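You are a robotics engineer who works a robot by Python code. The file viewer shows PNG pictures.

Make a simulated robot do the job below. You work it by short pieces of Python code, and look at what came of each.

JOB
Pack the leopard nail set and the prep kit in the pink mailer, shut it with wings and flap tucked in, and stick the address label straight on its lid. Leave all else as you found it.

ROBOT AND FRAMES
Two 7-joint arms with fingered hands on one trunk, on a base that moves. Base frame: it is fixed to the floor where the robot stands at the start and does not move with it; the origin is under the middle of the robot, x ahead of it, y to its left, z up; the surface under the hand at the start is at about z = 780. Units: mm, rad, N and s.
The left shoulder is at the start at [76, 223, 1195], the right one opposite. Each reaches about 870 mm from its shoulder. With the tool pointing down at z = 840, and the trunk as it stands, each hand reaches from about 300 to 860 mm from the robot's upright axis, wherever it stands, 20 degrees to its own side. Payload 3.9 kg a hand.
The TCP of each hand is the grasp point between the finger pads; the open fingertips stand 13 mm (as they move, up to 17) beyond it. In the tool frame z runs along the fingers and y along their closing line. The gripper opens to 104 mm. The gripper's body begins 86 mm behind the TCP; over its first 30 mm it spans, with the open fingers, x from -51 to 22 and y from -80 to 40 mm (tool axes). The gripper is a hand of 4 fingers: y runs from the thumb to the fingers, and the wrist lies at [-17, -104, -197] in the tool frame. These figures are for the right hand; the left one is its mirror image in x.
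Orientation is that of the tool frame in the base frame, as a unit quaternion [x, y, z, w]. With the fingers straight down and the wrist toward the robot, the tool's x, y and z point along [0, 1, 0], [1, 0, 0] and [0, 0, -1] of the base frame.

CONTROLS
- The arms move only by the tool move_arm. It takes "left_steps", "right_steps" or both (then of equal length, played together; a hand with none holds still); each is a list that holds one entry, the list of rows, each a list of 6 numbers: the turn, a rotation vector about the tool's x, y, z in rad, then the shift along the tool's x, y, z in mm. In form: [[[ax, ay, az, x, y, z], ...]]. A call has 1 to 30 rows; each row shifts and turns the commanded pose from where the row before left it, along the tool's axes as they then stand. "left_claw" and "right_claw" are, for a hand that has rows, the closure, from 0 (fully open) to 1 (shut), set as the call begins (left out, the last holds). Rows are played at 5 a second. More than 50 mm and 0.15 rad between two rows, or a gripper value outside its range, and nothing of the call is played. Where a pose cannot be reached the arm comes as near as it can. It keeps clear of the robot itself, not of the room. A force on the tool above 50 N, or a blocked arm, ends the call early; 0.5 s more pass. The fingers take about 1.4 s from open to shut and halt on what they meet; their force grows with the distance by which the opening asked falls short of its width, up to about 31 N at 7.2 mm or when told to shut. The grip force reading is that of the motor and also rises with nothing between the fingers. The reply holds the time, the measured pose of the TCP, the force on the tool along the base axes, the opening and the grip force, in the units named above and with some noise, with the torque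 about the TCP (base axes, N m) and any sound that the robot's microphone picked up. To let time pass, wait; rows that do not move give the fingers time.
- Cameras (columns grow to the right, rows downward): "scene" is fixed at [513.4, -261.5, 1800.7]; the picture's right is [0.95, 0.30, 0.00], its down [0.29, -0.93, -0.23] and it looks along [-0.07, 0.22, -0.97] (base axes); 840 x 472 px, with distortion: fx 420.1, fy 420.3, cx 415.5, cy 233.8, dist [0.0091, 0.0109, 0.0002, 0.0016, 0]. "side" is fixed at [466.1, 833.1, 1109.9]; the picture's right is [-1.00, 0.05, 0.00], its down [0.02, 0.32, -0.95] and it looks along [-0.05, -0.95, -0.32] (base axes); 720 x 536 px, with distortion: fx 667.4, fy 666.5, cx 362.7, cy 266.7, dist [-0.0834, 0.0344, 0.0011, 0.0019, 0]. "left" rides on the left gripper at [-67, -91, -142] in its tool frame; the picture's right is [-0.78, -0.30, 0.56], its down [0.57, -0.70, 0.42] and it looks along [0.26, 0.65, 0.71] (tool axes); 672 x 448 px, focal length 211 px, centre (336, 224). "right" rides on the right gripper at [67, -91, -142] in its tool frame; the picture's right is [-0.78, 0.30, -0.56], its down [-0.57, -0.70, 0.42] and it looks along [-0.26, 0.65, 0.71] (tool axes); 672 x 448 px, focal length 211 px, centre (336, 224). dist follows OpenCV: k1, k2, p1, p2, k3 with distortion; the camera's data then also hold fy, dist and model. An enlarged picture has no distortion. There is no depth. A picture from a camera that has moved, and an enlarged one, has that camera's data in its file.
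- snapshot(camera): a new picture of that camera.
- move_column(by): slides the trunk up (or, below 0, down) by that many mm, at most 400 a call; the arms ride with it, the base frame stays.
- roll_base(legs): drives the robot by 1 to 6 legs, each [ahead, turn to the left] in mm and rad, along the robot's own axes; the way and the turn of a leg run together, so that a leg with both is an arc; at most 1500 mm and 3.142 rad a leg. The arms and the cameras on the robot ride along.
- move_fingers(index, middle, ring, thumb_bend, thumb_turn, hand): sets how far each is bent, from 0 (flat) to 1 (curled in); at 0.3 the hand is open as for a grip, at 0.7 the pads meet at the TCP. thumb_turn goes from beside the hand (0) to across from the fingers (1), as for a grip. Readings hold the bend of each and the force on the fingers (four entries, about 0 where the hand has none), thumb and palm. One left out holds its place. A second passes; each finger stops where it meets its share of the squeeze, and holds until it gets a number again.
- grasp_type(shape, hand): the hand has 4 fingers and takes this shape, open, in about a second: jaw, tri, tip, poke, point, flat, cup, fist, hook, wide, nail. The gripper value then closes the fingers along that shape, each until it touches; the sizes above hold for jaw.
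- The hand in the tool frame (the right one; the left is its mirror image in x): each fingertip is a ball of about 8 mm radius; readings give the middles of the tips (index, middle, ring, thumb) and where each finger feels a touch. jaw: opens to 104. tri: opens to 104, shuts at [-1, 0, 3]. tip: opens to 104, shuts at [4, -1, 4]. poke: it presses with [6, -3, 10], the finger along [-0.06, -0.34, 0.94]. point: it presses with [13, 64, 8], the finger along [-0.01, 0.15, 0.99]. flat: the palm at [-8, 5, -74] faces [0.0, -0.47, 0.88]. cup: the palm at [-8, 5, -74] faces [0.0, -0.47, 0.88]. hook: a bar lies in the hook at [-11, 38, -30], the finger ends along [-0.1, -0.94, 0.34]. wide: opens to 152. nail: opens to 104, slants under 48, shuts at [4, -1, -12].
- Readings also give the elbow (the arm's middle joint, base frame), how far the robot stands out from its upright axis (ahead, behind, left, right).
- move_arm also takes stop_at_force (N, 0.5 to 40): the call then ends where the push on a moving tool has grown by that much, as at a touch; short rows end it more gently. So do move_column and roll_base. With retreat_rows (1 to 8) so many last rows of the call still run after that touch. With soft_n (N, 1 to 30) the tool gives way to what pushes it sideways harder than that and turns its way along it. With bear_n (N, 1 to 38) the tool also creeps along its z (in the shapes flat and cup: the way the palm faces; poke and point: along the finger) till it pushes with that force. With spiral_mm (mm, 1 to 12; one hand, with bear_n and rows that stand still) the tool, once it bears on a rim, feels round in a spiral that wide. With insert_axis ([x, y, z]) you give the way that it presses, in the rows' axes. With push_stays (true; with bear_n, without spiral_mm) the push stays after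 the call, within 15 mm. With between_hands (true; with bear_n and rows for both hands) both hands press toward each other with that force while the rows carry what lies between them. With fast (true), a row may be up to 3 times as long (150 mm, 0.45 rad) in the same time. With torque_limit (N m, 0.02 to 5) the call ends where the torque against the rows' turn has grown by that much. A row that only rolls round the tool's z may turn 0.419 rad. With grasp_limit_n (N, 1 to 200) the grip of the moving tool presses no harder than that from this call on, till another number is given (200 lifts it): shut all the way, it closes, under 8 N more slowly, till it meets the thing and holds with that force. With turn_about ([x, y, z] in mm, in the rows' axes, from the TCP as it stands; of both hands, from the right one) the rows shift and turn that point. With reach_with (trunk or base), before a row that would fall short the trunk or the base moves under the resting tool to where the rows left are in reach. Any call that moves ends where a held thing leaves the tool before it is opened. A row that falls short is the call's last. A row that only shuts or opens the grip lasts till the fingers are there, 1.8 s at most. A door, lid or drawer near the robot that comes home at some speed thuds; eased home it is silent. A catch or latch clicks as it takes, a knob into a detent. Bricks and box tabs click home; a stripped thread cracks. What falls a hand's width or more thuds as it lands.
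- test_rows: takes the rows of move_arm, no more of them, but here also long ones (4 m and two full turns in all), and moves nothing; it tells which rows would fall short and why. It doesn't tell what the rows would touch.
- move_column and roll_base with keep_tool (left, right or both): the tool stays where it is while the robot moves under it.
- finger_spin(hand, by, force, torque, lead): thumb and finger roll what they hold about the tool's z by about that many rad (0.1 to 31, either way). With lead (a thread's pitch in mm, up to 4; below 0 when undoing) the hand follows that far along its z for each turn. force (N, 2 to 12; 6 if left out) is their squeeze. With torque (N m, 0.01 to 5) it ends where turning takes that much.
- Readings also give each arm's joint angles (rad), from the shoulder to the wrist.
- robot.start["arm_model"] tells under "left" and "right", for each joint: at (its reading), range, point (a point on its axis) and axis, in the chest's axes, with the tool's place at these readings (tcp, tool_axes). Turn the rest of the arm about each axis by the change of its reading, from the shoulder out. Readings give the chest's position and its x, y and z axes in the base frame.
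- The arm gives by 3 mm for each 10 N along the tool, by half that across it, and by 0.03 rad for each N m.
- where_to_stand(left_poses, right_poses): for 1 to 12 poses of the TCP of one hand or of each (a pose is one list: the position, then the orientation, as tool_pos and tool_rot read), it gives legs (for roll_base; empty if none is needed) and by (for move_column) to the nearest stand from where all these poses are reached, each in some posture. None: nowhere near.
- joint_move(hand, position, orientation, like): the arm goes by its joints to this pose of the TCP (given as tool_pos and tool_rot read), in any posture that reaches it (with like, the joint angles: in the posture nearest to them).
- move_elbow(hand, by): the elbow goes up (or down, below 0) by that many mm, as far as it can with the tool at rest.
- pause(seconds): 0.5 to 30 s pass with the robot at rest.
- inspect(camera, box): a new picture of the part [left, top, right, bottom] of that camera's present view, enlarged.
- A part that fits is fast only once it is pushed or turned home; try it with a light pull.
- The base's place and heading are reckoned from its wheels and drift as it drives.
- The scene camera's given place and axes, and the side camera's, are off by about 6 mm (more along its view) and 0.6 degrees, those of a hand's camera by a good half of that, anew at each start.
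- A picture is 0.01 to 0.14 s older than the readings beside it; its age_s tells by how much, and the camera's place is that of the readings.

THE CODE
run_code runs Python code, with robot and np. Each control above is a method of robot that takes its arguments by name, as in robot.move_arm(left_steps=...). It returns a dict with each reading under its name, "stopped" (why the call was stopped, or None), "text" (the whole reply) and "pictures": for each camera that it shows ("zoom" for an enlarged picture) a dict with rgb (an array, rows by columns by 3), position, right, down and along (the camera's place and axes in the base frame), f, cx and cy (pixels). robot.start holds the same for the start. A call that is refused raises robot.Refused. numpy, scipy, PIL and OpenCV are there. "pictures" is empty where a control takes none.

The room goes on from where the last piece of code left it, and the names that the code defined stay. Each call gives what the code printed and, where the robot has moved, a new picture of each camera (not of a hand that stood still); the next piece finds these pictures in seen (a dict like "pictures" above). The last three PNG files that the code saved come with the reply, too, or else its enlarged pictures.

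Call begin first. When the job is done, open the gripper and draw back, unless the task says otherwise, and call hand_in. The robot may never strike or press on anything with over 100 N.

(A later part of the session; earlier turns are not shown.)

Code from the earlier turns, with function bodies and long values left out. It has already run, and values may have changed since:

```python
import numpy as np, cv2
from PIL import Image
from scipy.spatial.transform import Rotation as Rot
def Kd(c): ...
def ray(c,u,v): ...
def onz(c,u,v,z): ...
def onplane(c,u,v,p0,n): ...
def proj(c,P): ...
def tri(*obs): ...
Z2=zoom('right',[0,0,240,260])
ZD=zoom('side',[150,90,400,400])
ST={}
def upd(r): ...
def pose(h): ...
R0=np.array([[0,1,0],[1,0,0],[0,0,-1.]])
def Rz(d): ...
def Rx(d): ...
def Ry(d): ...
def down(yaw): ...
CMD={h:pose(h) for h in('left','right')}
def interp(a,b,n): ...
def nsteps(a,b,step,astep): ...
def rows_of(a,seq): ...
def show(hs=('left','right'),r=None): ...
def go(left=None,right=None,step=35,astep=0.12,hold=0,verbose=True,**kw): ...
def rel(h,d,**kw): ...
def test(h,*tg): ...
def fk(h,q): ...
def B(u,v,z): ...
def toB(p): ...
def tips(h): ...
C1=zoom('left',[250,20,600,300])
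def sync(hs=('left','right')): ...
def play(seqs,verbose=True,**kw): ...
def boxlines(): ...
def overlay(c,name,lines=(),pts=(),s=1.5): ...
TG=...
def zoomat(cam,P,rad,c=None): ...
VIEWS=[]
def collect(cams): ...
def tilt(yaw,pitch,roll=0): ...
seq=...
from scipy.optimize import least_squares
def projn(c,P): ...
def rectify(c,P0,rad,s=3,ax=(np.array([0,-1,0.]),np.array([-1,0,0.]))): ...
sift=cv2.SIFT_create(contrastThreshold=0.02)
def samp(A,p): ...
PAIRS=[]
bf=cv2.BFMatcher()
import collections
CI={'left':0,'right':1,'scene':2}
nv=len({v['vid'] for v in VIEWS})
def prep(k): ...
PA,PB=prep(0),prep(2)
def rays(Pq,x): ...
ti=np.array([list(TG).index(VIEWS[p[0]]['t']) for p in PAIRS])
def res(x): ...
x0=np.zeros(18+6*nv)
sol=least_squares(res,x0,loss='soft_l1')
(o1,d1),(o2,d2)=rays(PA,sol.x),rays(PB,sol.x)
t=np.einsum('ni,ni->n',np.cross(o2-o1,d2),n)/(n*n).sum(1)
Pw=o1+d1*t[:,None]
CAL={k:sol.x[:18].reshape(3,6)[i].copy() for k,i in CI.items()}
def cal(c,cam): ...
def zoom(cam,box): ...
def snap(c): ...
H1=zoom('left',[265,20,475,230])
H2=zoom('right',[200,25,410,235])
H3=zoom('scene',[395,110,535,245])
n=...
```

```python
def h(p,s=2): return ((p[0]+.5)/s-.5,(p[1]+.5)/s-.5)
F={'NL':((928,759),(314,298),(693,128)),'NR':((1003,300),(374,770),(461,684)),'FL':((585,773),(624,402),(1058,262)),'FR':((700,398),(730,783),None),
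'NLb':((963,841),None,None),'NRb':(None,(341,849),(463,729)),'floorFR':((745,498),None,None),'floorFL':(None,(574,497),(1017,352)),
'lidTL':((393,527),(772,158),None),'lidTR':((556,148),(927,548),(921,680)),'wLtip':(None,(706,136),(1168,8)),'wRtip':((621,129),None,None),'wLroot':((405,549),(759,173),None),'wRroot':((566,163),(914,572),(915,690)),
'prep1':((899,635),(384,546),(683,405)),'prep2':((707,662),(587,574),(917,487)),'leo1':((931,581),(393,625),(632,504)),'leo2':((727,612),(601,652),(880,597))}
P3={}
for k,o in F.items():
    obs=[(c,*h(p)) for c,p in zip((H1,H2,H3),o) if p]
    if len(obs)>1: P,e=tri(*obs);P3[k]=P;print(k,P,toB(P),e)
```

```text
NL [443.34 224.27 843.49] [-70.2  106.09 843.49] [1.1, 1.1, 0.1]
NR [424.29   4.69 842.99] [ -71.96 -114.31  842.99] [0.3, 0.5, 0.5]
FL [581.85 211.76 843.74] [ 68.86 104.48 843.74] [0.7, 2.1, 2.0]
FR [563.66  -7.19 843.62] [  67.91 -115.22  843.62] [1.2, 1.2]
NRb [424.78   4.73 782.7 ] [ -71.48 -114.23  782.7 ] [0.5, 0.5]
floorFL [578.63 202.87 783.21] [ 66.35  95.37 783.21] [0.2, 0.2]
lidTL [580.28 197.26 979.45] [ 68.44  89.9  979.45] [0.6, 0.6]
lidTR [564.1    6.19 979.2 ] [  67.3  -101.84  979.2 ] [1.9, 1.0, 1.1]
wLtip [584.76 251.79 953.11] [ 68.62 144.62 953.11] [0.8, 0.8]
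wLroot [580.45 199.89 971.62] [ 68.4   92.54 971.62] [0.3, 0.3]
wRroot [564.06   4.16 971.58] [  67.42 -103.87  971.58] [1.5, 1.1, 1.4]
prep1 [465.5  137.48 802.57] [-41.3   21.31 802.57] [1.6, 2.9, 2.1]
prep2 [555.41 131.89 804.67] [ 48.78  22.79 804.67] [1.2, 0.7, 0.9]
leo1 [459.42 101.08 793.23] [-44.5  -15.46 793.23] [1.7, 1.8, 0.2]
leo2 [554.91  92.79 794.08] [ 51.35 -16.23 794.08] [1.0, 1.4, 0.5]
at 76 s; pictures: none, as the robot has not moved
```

```python
BC=np.mean([P3[k] for k in('NL','NR','FL','FR')],0)*[1,1,0];BY=-4.85
udir=Rz(BY)@[1,0,0.];vdir=Rz(BY)@[0,1,0.];print(BC)
for k in P3: print(k,toB(P3[k]))
def lidpt(c,p,u=69,s=2): return toB(onplane(c,*h(p,s),B(u,0,900),udir))[1:]-[0,844]
print('flap',[lidpt(H1,p) for p in[(397,521),(305,417),(296,375),(298,345),(448,38),(464,26),(490,40),(551,148)]])
print('flap',[lidpt(H2,p) for p in[(923,540),(1012,442),(1027,395),(1022,360),(876,45),(860,40),(835,58),(776,158)]])
print('wingL',[lidpt(H1,p) for p in[(590,755),(575,774),(550,785),(515,790)]],[lidpt(H2,p) for p in[(706,136),(660,230),(640,290),(626,350)]])
print('wingL',[lidpt(cal(C1,'left'),p,s=1) for p in[(251,201),(240,209),(215,212),(170,207),(133,187),(82,129),(128,3)]])
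print('wingR',[lidpt(cal(Z2,'right'),p,s=1) for p in[(237,266),(250,273),(270,273),(293,262),(293,206),(203,112)]])
HS=zoom('side',[180,230,380,390])
```

```text
[503.28 108.38   0.  ]
NL [-69.53 110.4  843.49]
NR [ -69.94 -110.    842.99]
FL [ 69.54 109.65 843.74]
FR [  69.93 -110.06  843.62]
NRb [ -69.46 -109.92  782.7 ]
floorFL [ 67.08 100.52 783.21]
lidTL [ 69.21  95.07 979.45]
lidTR [ 69.24 -96.68 979.2 ]
wLtip [ 69.06 149.78 953.11]
wLroot [ 69.15  97.7  971.62]
wRroot [ 69.37 -98.71 971.58]
prep1 [-40.11  25.8  802.57]
prep2 [ 49.96  27.83 804.67]
leo1 [-43.09 -10.98 793.23]
leo2 [ 52.76 -11.17 794.08]
flap [array([ 91.95, 134.3 ]), array([ 90.67, 176.93]), array([ 82.31, 184.73]), array([ 73.96, 188.07]), array([-71.1 , 189.51]), array([-83.3 , 186.52]), array([-93.77, 176.1 ]), array([-96.09, 135.45])]
flap [array([-93.64, 136.29]), array([-91.67, 177.07]), array([-83.51, 186.93]), array([-73.07, 189.96]), array([ 71.59, 191.4 ]), array([ 81.52, 187.22]), array([ 89.71, 176.37]), array([ 91.64, 138.06])]
wingL [array([101.95,   0.57]), array([114.91,   6.61]), array([127.79,  20.  ]), array([140.74,  39.08])] [array([148.05, 109.42]), array([147.98,  64.89]), array([139.8 ,  39.13]), array([125.81,  15.98])]
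wingL [array([103.41,   1.04]), array([112.63,   2.08]), array([127.52,  14.31]), array([148.15,  40.63]), array([156.53,  67.16]), array([154.84, 107.35]), array([102.56, 126.84])]
wingR [array([-97.88,  -1.31]), array([-109.26,    2.4 ]), array([-127.46,   22.24]), array([-146.87,   55.67]), array([-146.95,  107.52]), array([-92.72, 122.67])]
at 76 s; pictures: 191_zoom.png
```

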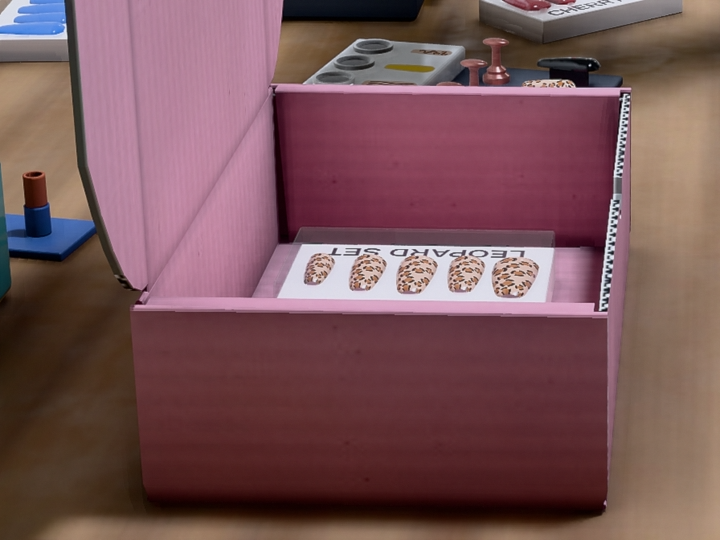

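```python
obs=[(HS['raw'],(608,317),B(-70,110,843.5)),(HS['raw'],(132,310),B(70,110,843.5)),(HS['raw'],(272,85),B(70,-110,843.5)),(HS['raw'],(631,88),B(-70,-110,843.5)),(HS['raw'],(606,512),B(-70,110,781)),(ZD,(244,167),B(70,96,979.4)),(ZD,(220,238),B(69.5,150,953))]
def rs(m):
    CAL['side']=m
    return np.r_[np.concatenate([(proj(cal(c,'side'),P)[0]-p)/2 for c,p,P in obs]),m/[6,6,10,10,10,10]]
s_=least_squares(rs,np.zeros(6));CAL['side']=s_.x;print(s_.x,s_.fun)
HU,HZ,LL,FLN,WV=69.,844.,135.5,55.,97.5
WING=[(0,1),(12,2),(29,18),(43,40),(52,64),(52,108),(0,127)]
def lidax(th):
    t=np.radians(th); return np.array([-np.cos(t),0,np.sin(t)]),np.array([-np.sin(t),0,-np.cos(t)])   # along lid, inner normal (box frame)
def LP(th,s,v,n=0):
    e,m=lidax(th); return np.array([HU,v,HZ])+s*e+n*m
def WP(th,sg,a,w,s,off=0):
    a=np.radians(a); return LP(th,s,sg*(WV+w*np.cos(a)+off*np.sin(a)),w*np.sin(a)-off*np.cos(a))
def FP(th,ph,l,v,off=0):
    a=np.radians(ph); return LP(th,LL+l*np.cos(a)+off*np.sin(a),v,l*np.sin(a)-off*np.cos(a))
def model(th,aL,aR,ph):
    c=[(-70,-110),(70,-110),(70,110),(-70,110)];L=[]
    for i in range(4): L+=[(B(*c[i],843.5),B(*c[(i+1)%4],843.5)),(B(*c[i],781),B(*c[i],843.5))]
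    polys=[[LP(th,0,-96),LP(th,LL,-96),LP(th,LL,96),LP(th,0,96)],[WP(th,1,aL,*p) for p in WING],[WP(th,-1,aR,*p) for p in WING],
      [FP(th,ph,l,v) for l,v in[(0,-94),(41,-92),(51,-84),(55,-72),(55,72),(51,84),(41,92),(0,94)]]]
    for P in polys: L+=[(B(*a),B(*b)) for a,b in zip(P[:-1],P[1:])]
    return L
SG={'left':1,'right':-1}
def hR(hd,yaw,pitch=0,roll=0):
    # yaw: inward turn from box +u; pitch: fingers swing forward (toward tool +y); roll mirrored
    s=-SG[hd]; return Rz(BY+s*yaw)@Ry(-pitch)@Rx(s*roll)@R0
def attip(hd,P,R,k=0): return (np.array(P)-R@np.array(ST[hd+'_fingertips'][k]),R)
for hd in SG:
    s=SG[hd];R=hR(hd,75,25)
    tg=[attip(hd,B(90,s*200,960),R),attip(hd,B(*WP(90,s,0,42,70,14)),R),attip(hd,B(*WP(90,s,60,42,70,10)),R),attip(hd,B(*WP(90,s,120,42,70,10)),R)]
    test(hd,*tg);print([t[0] for t in tg])
overlay(snap('side'),'a.png',model(90,0,0,0),list(tips('left'))+list(tips('right')))
overlay(H2,'b.png',model(90,0,0,0),list(tips('right')))
```

```text
[-1.78 -0.07  9.2  -4.04  3.99 -4.38] [-0.54  0.95  0.23  0.36 -0.21 -0.29  0.49  0.81  0.38 -1.46 -0.72 -0.63  0.14  0.09 -0.3  -0.01  0.92 -0.4   0.4  -0.44]
every row is in reach
left fingertips at the last pose, as now bent (base frame): [[537.0, 190.0, 913.0], [545.0, 280.0, 934.0], [563.0, 288.0, 937.0], [525.0, 230.0, 924.0]]
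[array([612.32, 357.87, 933.22]), array([600.23, 298.18, 887.22]), array([553.98, 289.72, 887.22]), array([540.46, 248.71, 887.22])]
every row is in reach
right fingertips at the last pose, as now bent (base frame): [[526.0, 23.0, 913.0], [519.0, -67.0, 934.0], [535.0, -78.0, 937.0], [506.0, -13.0, 922.0]]
[array([ 569.21, -156.62,  932.88]), array([567.35, -95.74, 886.88]), array([523.19, -79.61, 886.88]), array([516.77, -36.92, 886.88])]
at 76 s; pictures: scene, side, a.png, b.png
```

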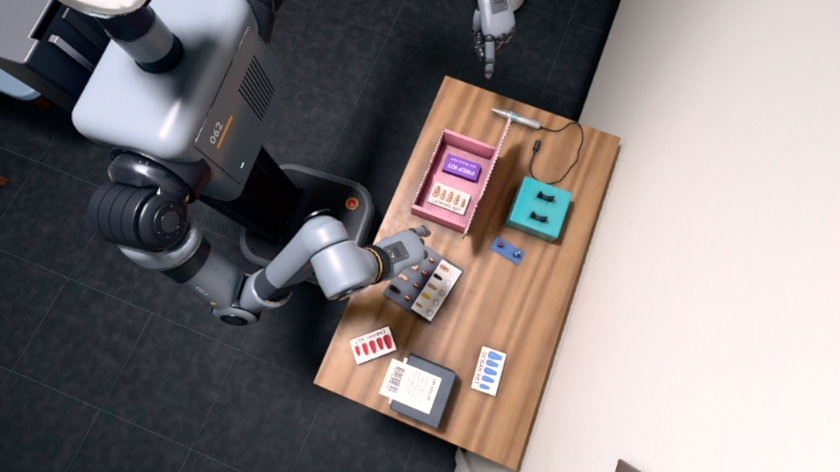

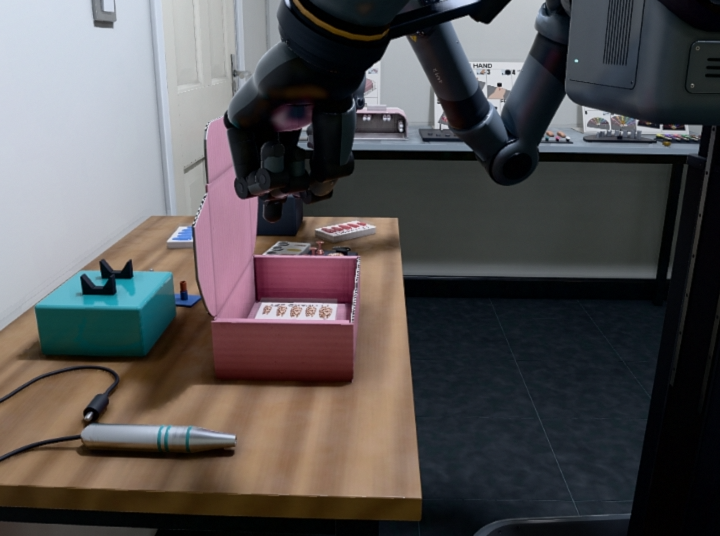

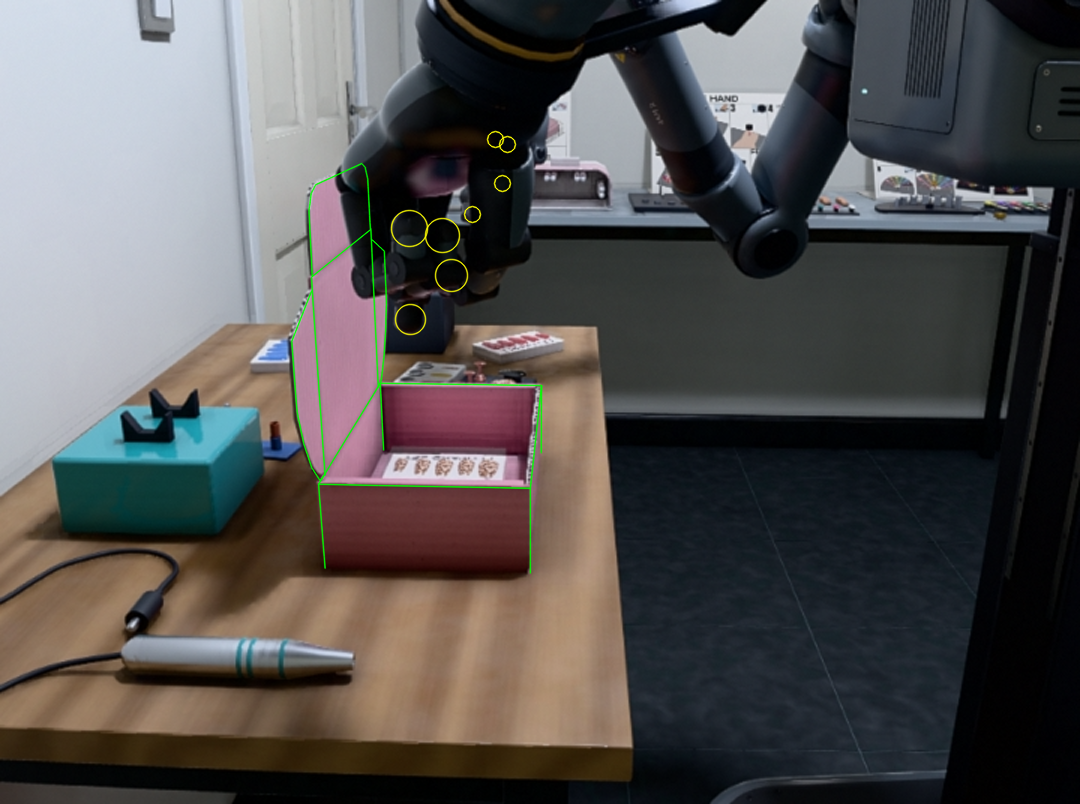

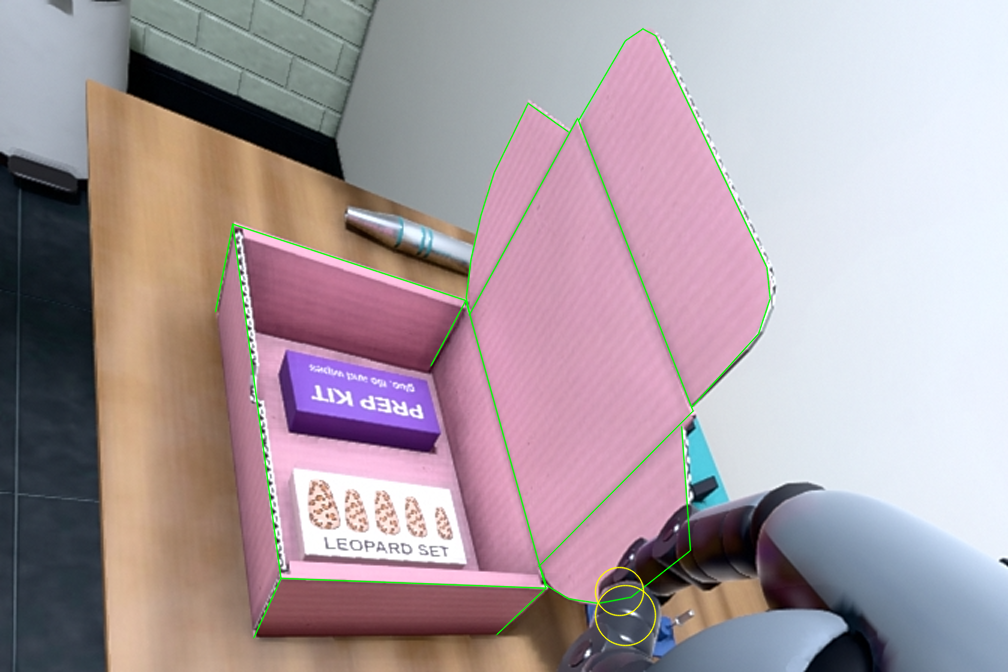

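```python
for hd in SG:
    upd(robot.move_fingers(index=0.05,hand=hd))
sync();print(ST['left_fingertips'],ST['right_fingertips'])
TIP={hd:np.array(ST[hd+'_fingertips'][0]) for hd in SG}
def at(hd,Pb,R): return (B(*Pb)-R@TIP[hd],R)
def tipB(hd,k=0): return toB(tips(hd)[k])
RR=hR('right',80,5);RL=hR('left',75,5)
go(right=at('right',(0,-200,960),RR))
go(right=at('right',(90,-190,930),RR))
go(right=at('right',(88,-135,912),RR),step=15,hold=1)
print(tipB('right'),ST['right_elbow'])
```

```text
[[-14.4, 72.6, -4.7], [11.1, -6.9, -56.0], [29.7, -9.4, -61.3], [-18.3, 31.1, -27.8]] [[15.3, 82.9, -11.7], [-11.6, -7.3, -56.9], [-30.4, -10.4, -60.9], [18.7, 30.7, -25.8]]
right p [ 480.3 -173.2  941.5] err [0.04 0.46 0.38] aerr [0.2 0.2 0.1] F [1.4, 0.2, 0.1] w 45.6 g 0.1 ff [0.1, 0.0, 0.0, 0.0, 0.0, 0.1]
right p [ 570.5 -170.5  911.4] err [-0.28  0.81  0.28] aerr [0.4 0.5 0.3] F [-0.1, 0.1, -0.5] w 45.6 g 0.0 ff [0.0, 0.0, 0.0, 0.1, 0.1, 0.0]
right p [ 573.2 -117.5  893.5] err [-0.24 -1.16  0.38] aerr [0.3 0.  0.1] F [-0.9, 0.1, 0.8] w 45.6 g 0.0 ff [0.0, 0.0, 0.0, 0.1, 0.0, 0.0]
[  88.15 -129.58  919.79] [233.9, -323.5, 970.0]
at 82 s; pictures: scene, right, left, side
```

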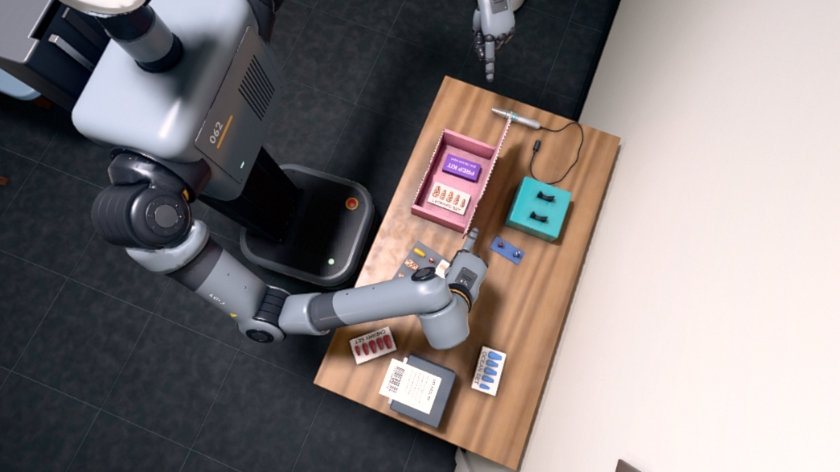

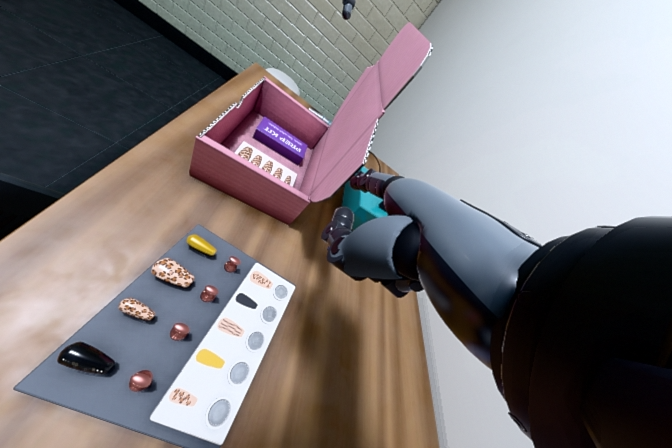

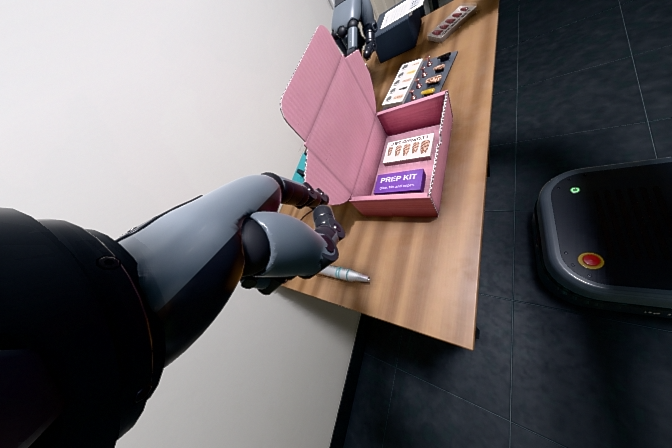

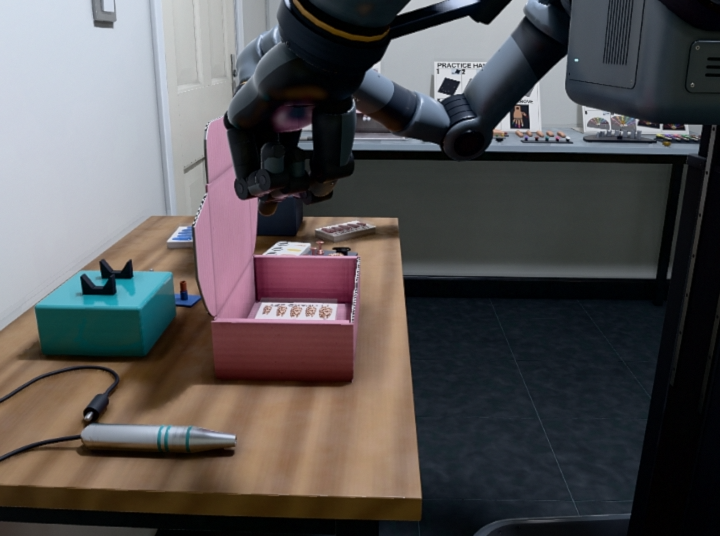

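```python
upd(robot.pause(seconds=1.0));print(ST['left_fingertips'],ST['left_bend'],ST['right_fingertips'],ST['right_bend'])
TIP={hd:np.array(ST[hd+'_fingertips'][0]) for hd in SG}
go(right=at('right',(86,-135,910),RR),step=10)
go(right=at('right',(56,-135,910),RR),step=5,hold=3)
print(tipB('right'))
overlay(zoom('scene',[395,110,535,265]),'a.png',model(90,0,0,0),list(tips('right')),s=1.3)
overlay(zoom('left',[265,20,475,230]),'b.png',model(90,0,0,0),list(tips('right')),s=1.5)
```

```text
[[-14.4, 72.6, -4.7], [11.1, -6.9, -56.0], [29.7, -9.4, -61.3], [-18.3, 31.1, -27.8]] [0.19, 1.0, 1.0, 0.99, 0.88] [[16.0, 90.2, -18.0], [-11.6, -7.3, -56.9], [-30.4, -10.4, -60.9], [18.7, 30.7, -25.8]] [0.05, 1.0, 1.0, 1.0, 0.87]
right p [ 568.5 -123.4  886.1] err [-1.9  -0.55  1.89] aerr [0.3 0.  0.1] F [-0.3, -0.1, -0.7] w 45.6 g 0.0 ff [0.0, 0.0, 0.1, 0.1, 0.0, 0.0]
right p [ 539.9 -120.8  885.4] err [-0.61 -0.49  1.19] aerr [0.3 0.  0.1] F [-0.4, 0.2, 0.2] w 45.6 g 0.0 ff [0.1, 0.0, 0.1, 0.0, 0.0, 0.1]
[  55.25 -135.69  911.69]
at 86 s; pictures: scene, right, side, a.png, b.png
```

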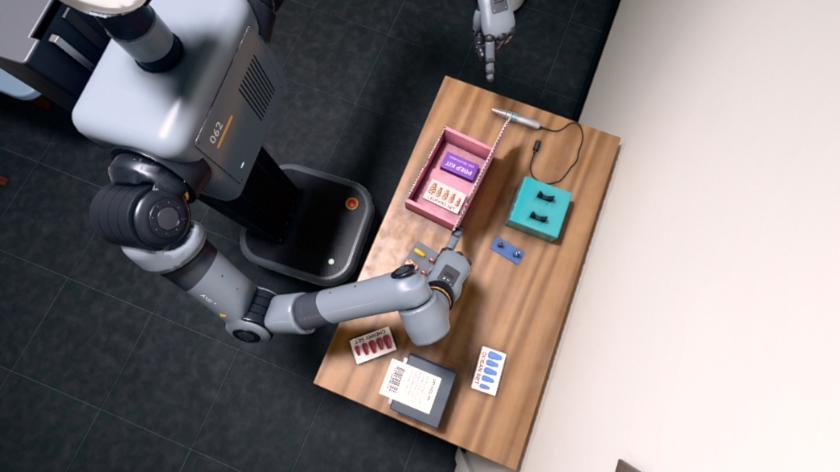

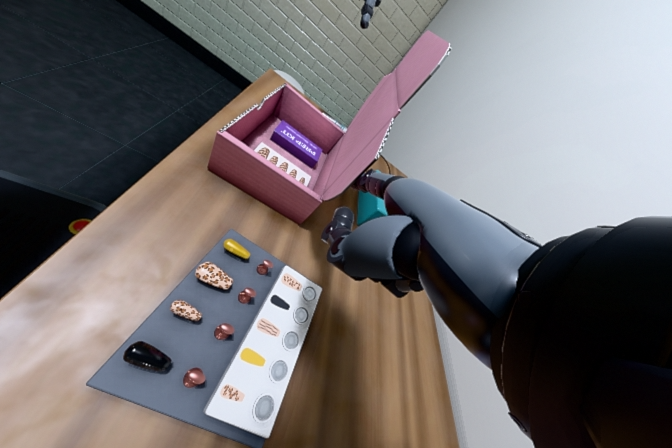

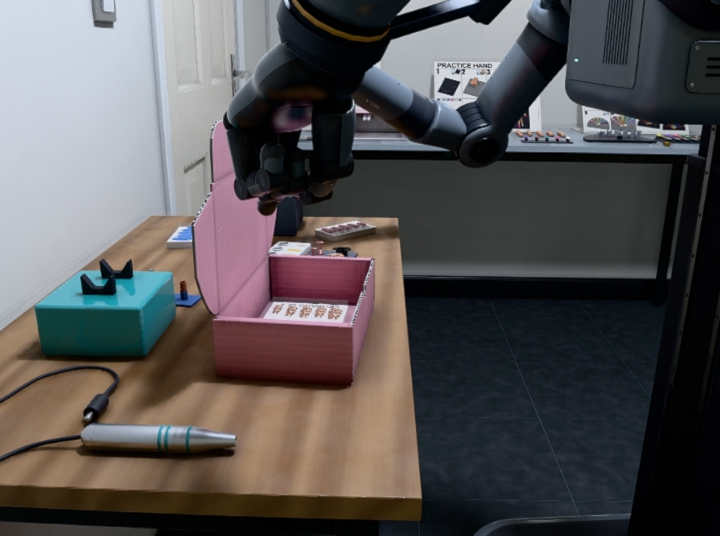

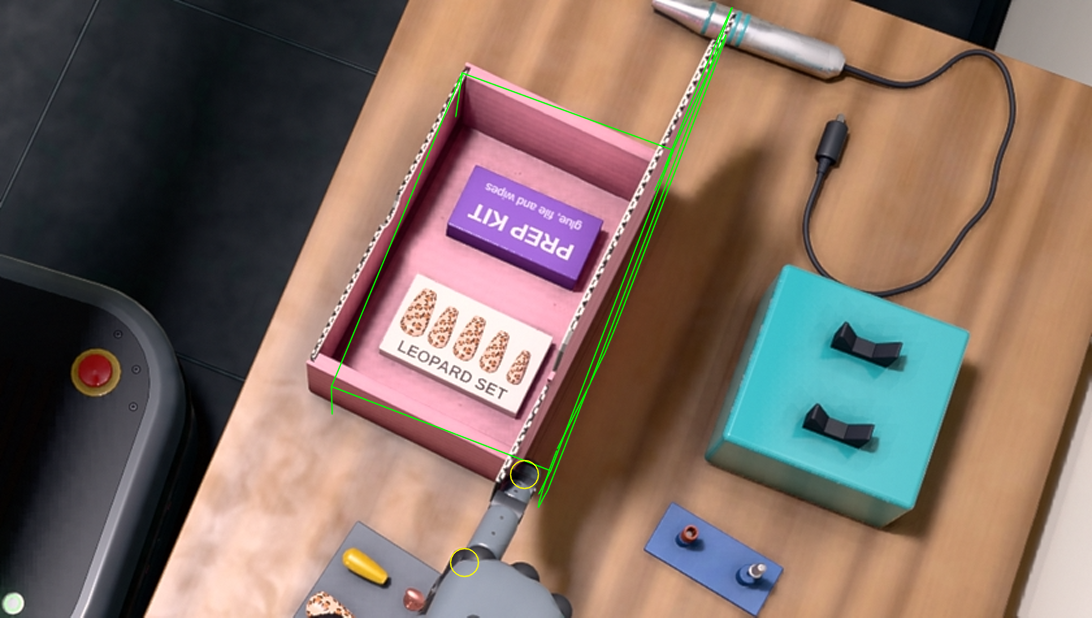

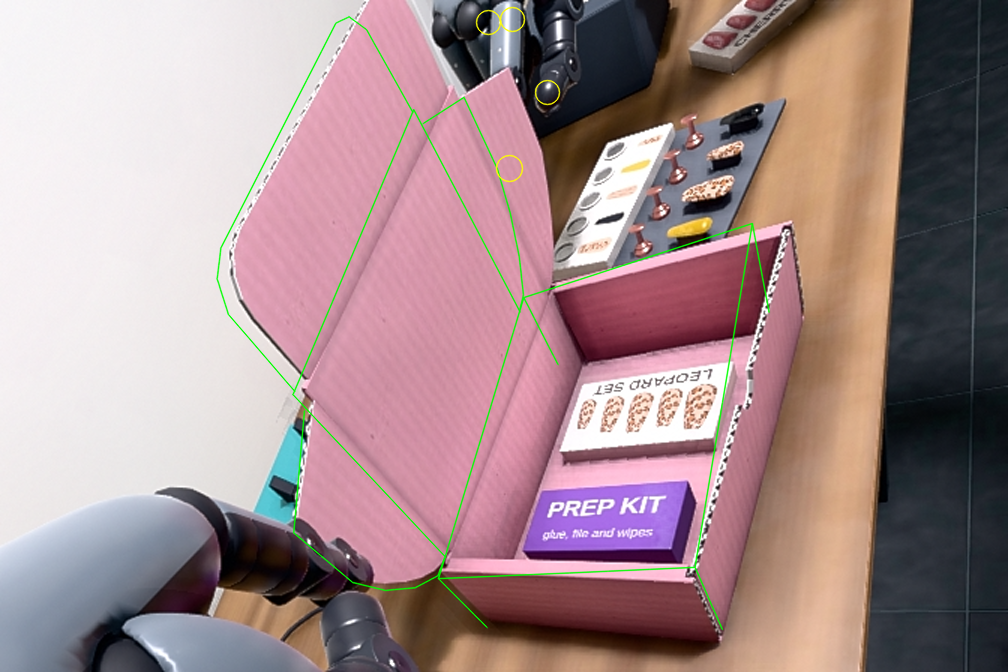

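```python
STATE=dict(x=BC[0],y=BC[1],yaw=BY,th=90.,aL=0.,aR=0.,ph=0.)
def feat(n,S):
    th,aL,aR,ph=S['th'],S['aL'],S['aR'],S['ph']
    d={'NL':(-70,110,843.5),'NR':(-70,-110,843.5),'FL':(70,110,843.5),'FR':(70,-110,843.5),'NLb':(-70,110,782),'NRb':(-70,-110,782),'FLb':(70,110,782),'FRb':(70,-110,782),
       'lidTL':LP(th,LL,96),'lidTR':LP(th,LL,-96),'wLtip':WP(th,1,aL,52,108.5),'wRtip':WP(th,-1,aR,52,108.5),'wLlow':WP(th,1,aL,52,64),'wRlow':WP(th,-1,aR,52,64),
       'fL':FP(th,ph,55,72),'fR':FP(th,ph,55,-72),'fL2':FP(th,ph,41,92),'fR2':FP(th,ph,41,-92)}[n]
    return np.array([S['x'],S['y'],0])+Rz(S['yaw'])@np.array(d,float)
def setstate(S):
    global BC,BY,udir,vdir
    STATE.update(S);BC=np.array([STATE['x'],STATE['y'],0.]);BY=STATE['yaw'];udir=Rz(BY)@[1,0,0.];vdir=Rz(BY)@[0,1,0.]
def fit(obs,keys,apply=True):
    def f(x):
        S=dict(STATE);S.update(zip(keys,x));out=[]
        for c,s,d in obs:
            for n,p in d.items():
                P=feat(n,S);out.append((proj(c,P)[0]-h(p,s))*((P-c['position'])@c['along'])/c['f'])
        return np.r_[np.concatenate(out),(x-x0)*0.01]
    x0=np.array([STATE[k] for k in keys]);s_=least_squares(f,x0,loss='soft_l1')
    S=dict(zip(keys,s_.x));print({k:round(v,1) for k,v in S.items()},'res',np.abs(s_.fun[:-len(keys)]).max().round(1))
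    if apply: setstate(S)
def mdl(): return model(STATE['th'],STATE['aL'],STATE['aR'],STATE['ph'])
I1=zoom('scene',[395,110,535,265]);I2=zoom('left',[265,20,475,230])
fit([(I1,1.3,{'NL':(468,64),'NR':(307,363),'wLtip':(729,12),'lidTR':(553,375),'wRtip':(498,483)}),(I2,1.5,{'NL':(695,584),'NR':(792,223),'FL':(441,575),'FR':(554,289),'lidTR':(452,87),'wRtip':(507,69),'lidTL':(303,387),'NLb':(720,641)})],['x','y','yaw','th','aL','aR'])
overlay(I1,'a.png',mdl(),list(tips('right')),s=1.3);overlay(I2,'b.png',mdl(),list(tips('right')),s=1.5)
```

```text
{'x': np.float64(493.4), 'y': np.float64(111.6), 'yaw': np.float64(-9.8), 'th': np.float64(89.2), 'aL': np.float64(1.4), 'aR': np.float64(2.4)} res 4.1
at 86 s; pictures: a.png, b.png
```

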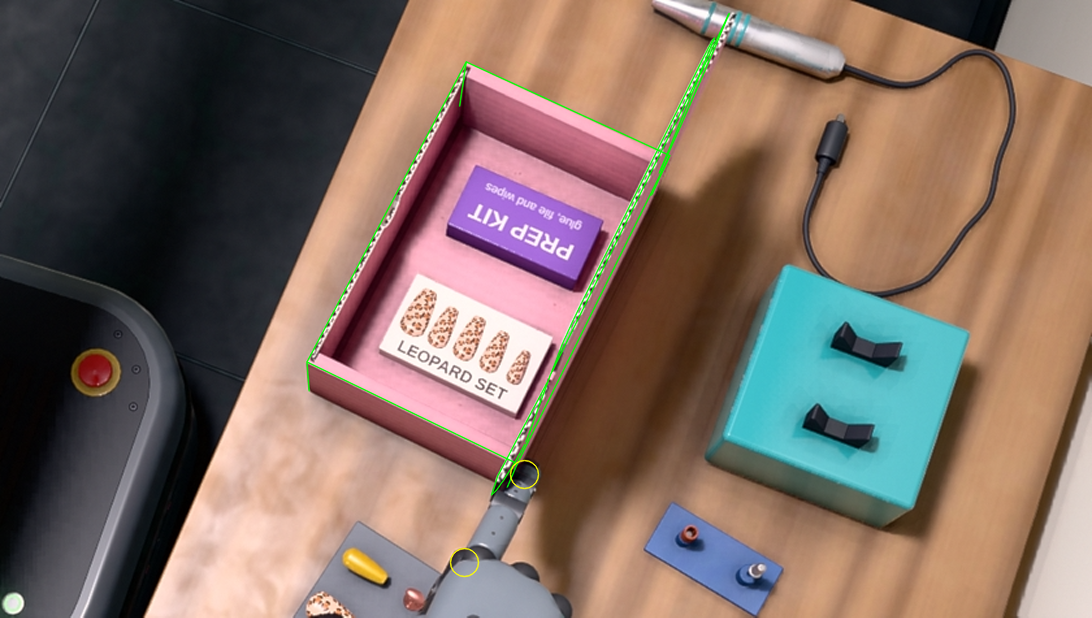

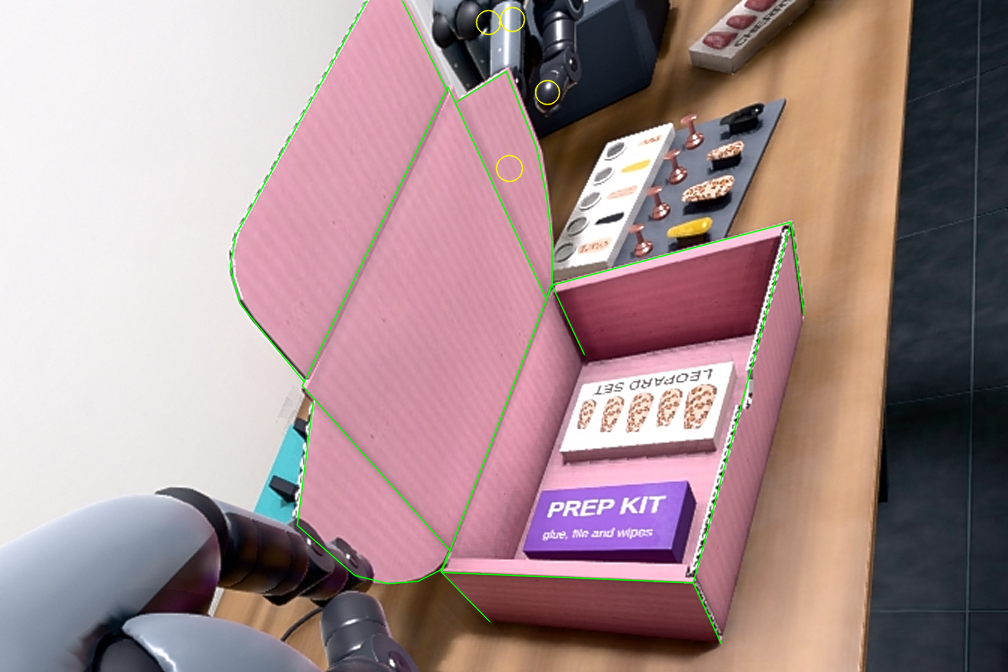

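```python
RR=hR('right',80,5)
go(right=at('right',(88,-140,905),RR),step=10)
upd(robot.grasp_type(shape='jaw',hand='left'))
go(left=(B(-30,120,930),hR('left',60)),left_claw=1.0,hold=3)
print(ST['left_fingertips'])
go(left=(B(-5,50,900),hR('left',60)),step=25)
go(left=(B(-5,50,828),None),step=20)
go(left=(B(-5,50,808),None),step=4,stop_at_force=3)
print([tipB('left',k) for k in range(4)])
```

```text
right p [ 540.5 -130.8  881.8] err [-0.88 -0.91  2.59] aerr [ 0.4 -0.4  0.2] F [-0.2, 0.4, 0.2] w 45.6 g 0.0 ff [0.0, 0.0, 0.1, 0.1, 0.0, 0.1]
left p [484.6 235.7 929.2] err [ 0.3   0.79 -0.8 ] aerr [ 0.2 -0.4  0.2] F [0.1, 0.6, 0.4] w 67.1 g 0.0 ff [0.1, 0.1, 0.0, 0.1, 0.1, 0.0]
[[-8.6, 25.4, 3.7], [11.1, 33.3, 3.6], [34.0, 38.5, 1.3], [0.1, -55.6, 2.4]]
left p [499.1 161.5 901.3] err [ 2.1  -0.17  1.3 ] aerr [ 0.3 -0.3  0.2] F [-0.2, -0.4, 0.5] w 43.0 g 2.4 ff [0.1, 0.0, 0.1, 0.0, 0.0, 0.0]
left p [499.8 163.  830. ] err [2.8  1.33 2.  ] aerr [ 0.2 -0.3  0.2] F [-0.5, 0.6, -0.2] w 6.9 g 0.1 ff [0.0, 0.0, 0.0, 0.0, 0.0, 0.1]
left p [499.4 161.8 817.6] err [0. 0. 0.] aerr [0. 0. 0.] F [-0.1, -1.4, 1.0] w 0.0 g 12.4 ff [0.0, 0.0, 0.0, 0.0, 0.0, 0.1]
STOPPED stopped in row 5 (left hand): the force on the tool changed by as much as was asked; the commanded pose now lies on the row's line, as far along as the tool got
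[array([ -6.52,  42.73, 813.34]), array([  8.28,  53.66, 814.59]), array([ 25.28,  62.17, 817.84]), array([ -3.16,  55.8 , 815.82])]
at 94 s; pictures: scene, right, left, side
```

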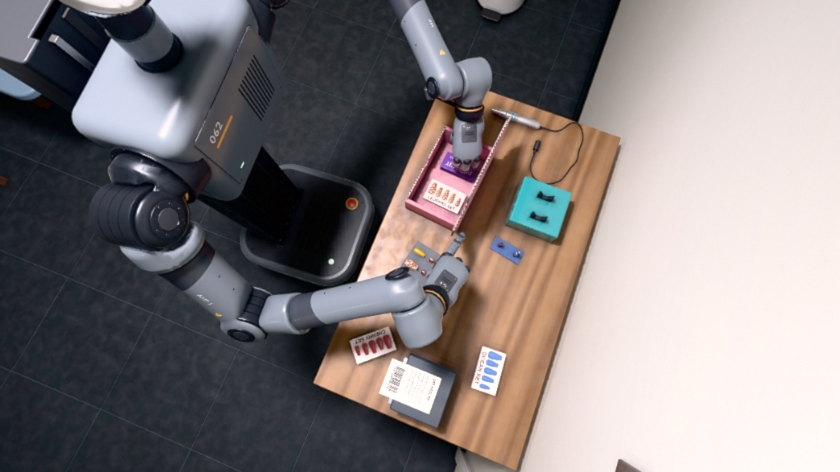

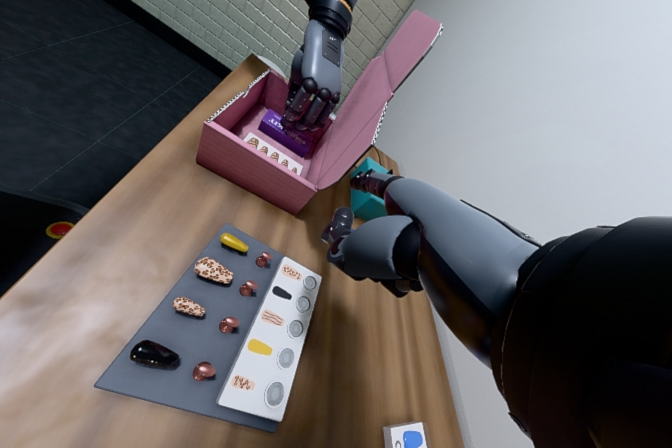

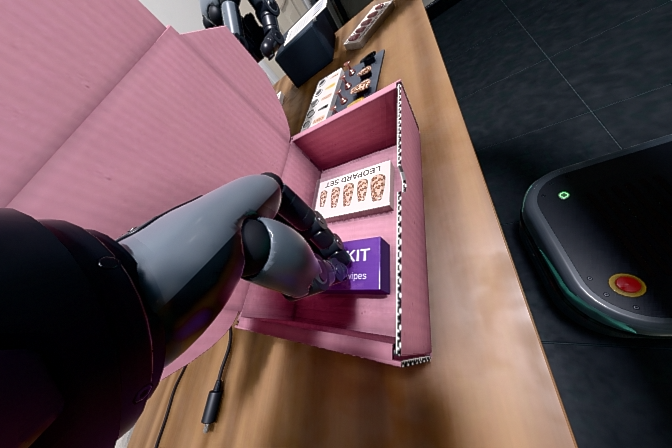

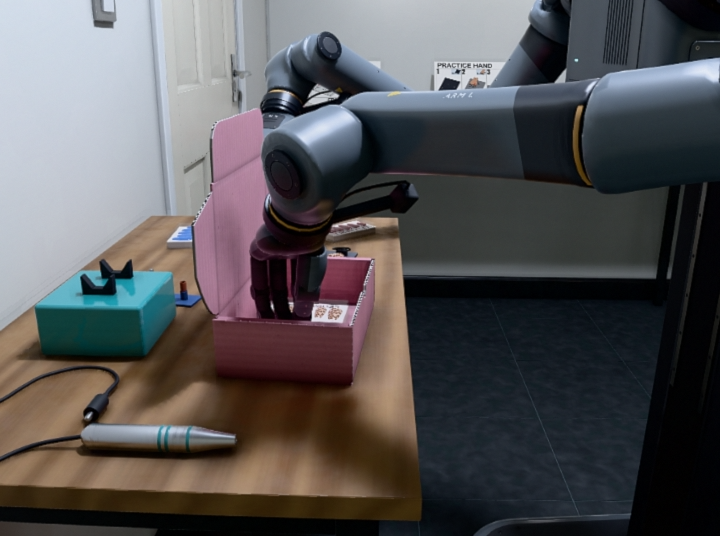

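```python
go(left=(CMD['left'][0],None),hold=3,bear_n=10,push_stays=True)
RR=hR('right',80,5)
go(right=at('right',WP(90,-1,0,36,42,16),RR),step=10)
for a0,a1 in((0,20),(20,40)):
    play({'right':[at('right',WP(90,-1,a,36,42,10),RR) for a in np.linspace(a0,a1,5)]+[at('right',WP(90,-1,a1,36,42,10),RR)]*4})
    print(ST['left_force'],ST['right_wrist_torque'])
overlay(zoom('scene',[395,110,535,265]),'a.png',model(90,0,40,0),list(tips('right')),s=1.3)
overlay(zoom('right',[190,0,460,230]),'b.png',model(90,0,40,0),list(tips('right')),s=1.5)
```

```text
left p [499.7 161.5 817.2] err [0. 0. 0.] aerr [0. 0. 0.] F [0.0, 0.9, 9.5] w 0.0 g 12.1 ff [0.0, 0.0, 0.0, 0.0, 0.0, 0.0]
right p [ 540.8 -123.   863.2] err [ 1.27 -0.03  2.99] aerr [ 0.4 -0.4  0.2] F [0.0, 0.0, -0.1] w 45.6 g 0.1 ff [0.0, 0.1, 0.0, 0.0, 0.0, 0.1]
right p [ 521.  -122.3  860.8] err [ 0.32 -1.32  0.59] aerr [ 0.6 -0.2 -0. ] F [1.2, 0.7, 0.2] w 45.6 g 0.1 ff [1.6, 0.0, 0.0, 0.0, 0.0, 0.1]
[-0.9, -0.1, 9.8] [0.04, 0.04, -0.19]
right p [ 508.6 -117.4  860.8] err [-0.25 -1.76  0.59] aerr [ 0.5 -0.1 -0.4] F [2.2, -3.1, -0.2] w 47.9 g 1.2 ff [3.3, 0.1, 0.0, 0.0, 0.0, 0.2]
[-1.6, 0.7, 9.4] [0.02, 0.06, -0.27]
at 101 s; pictures: scene, right, side, a.png, b.png
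```

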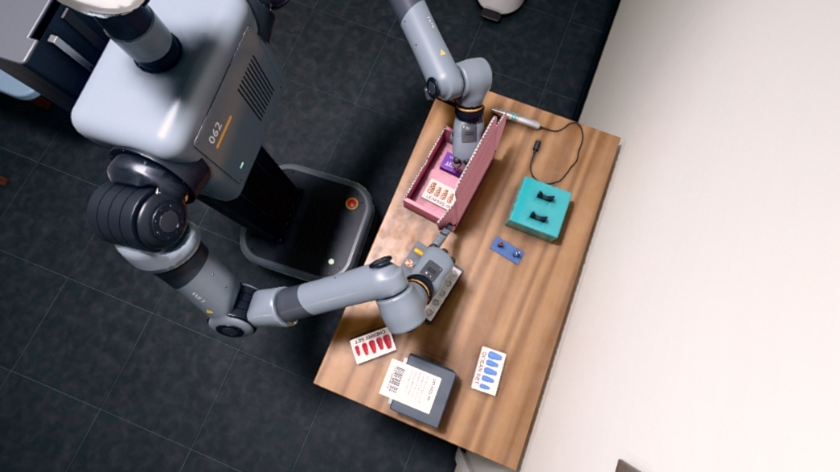

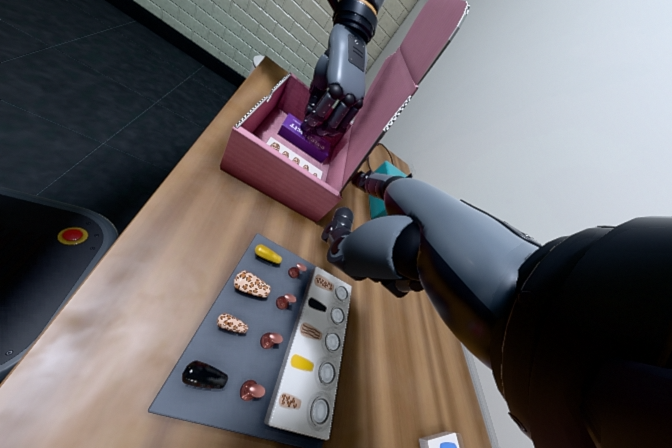

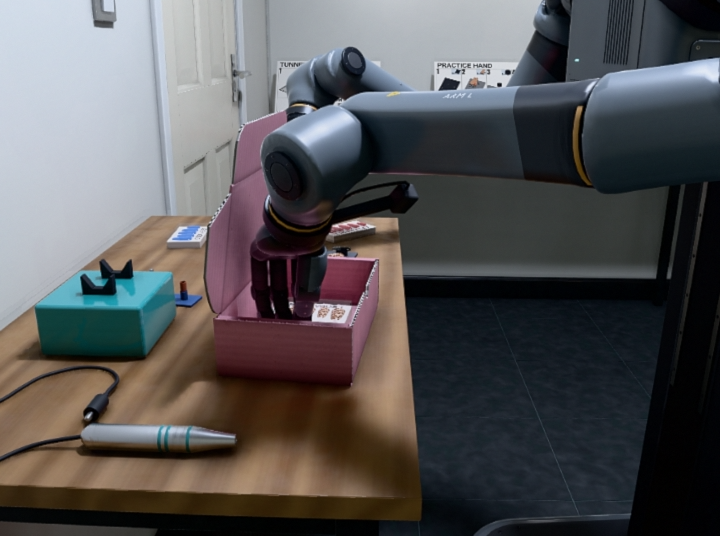

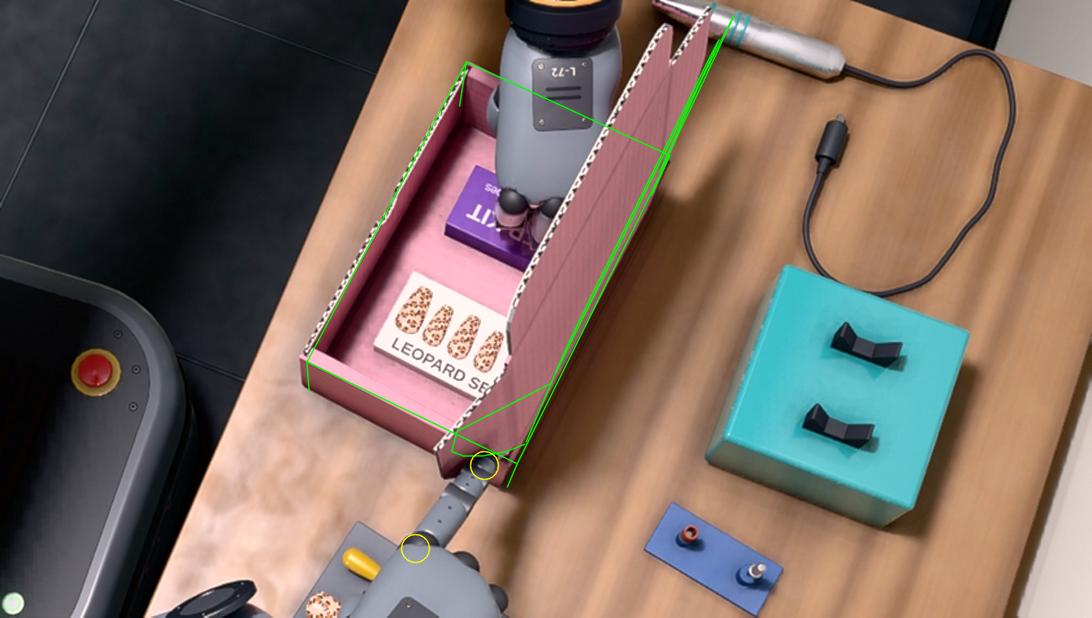

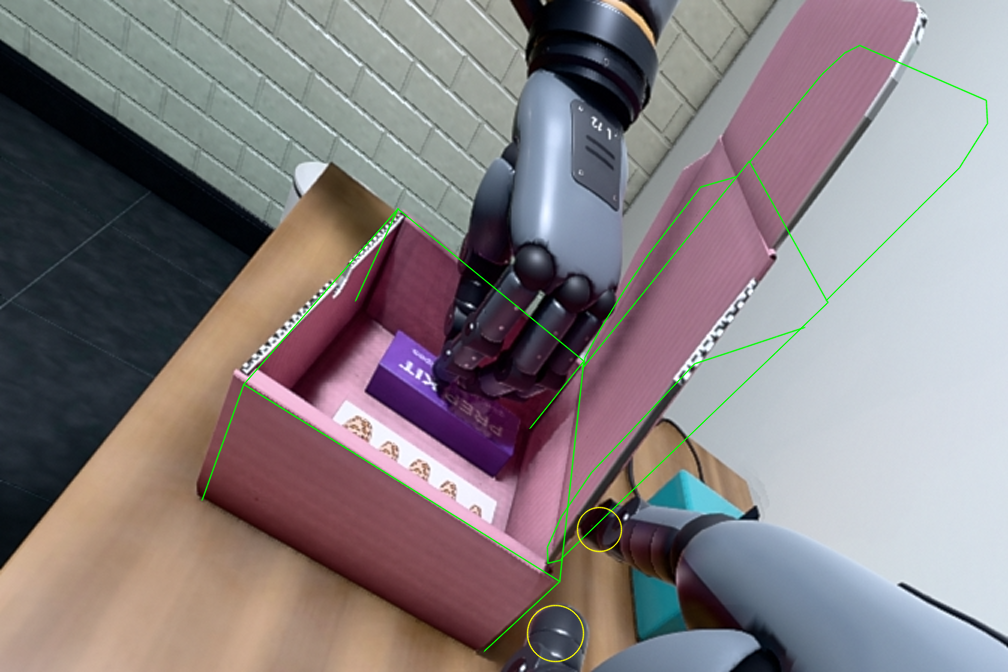

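```python
J1=zoom('scene',[395,110,535,265]);J2=zoom('right',[190,0,460,230])
fit([(J1,1.3,{'NL':(467,64),'NR':(301,360),'wLtip':(709,6),'lidTR':(506,362),'wRtip':(437,449),'lidTL':(672,62)}),(J2,1.5,{'NL':(401,209),'NR':(234,378),'lidTR':(774,255),'wRtip':(678,383),'lidTL':(722,138),'NRb':(198,492)})],['x','y','yaw','th','aL','aR'])
print(tipB('right'),ST['right_fingertips'][0],ST['right_bend'])
rel('right',Rz(BY)@[22,-22,0],step=6,hold=4)
K1=zoom('scene',[395,110,535,265]);K2=zoom('right',[190,0,460,230])
overlay(K1,'a.png',mdl(),list(tips('right')),s=1.3);overlay(K2,'b.png',mdl(),list(tips('right')),s=1.5)
```

```text
{'x': np.float64(492.4), 'y': np.float64(109.9), 'yaw': np.float64(-11.3), 'th': np.float64(81.2), 'aL': np.float64(0.3), 'aR': np.float64(19.0)} res 2.4
[  58.8  -128.37  889.42] [15.7, 92.3, -19.9] [0.02, 1.0, 1.0, 1.0, 0.87]
right p [ 525.5 -142.5  861. ] err [-0.62 -0.98  0.79] aerr [ 0.4 -0.3  0.1] F [0.8, 0.6, -0.2] w 48.2 g 0.1 ff [0.0, 0.0, 0.1, 0.0, 0.1, 0.0]
at 103 s; pictures: scene, right, side, a.png, b.png
```

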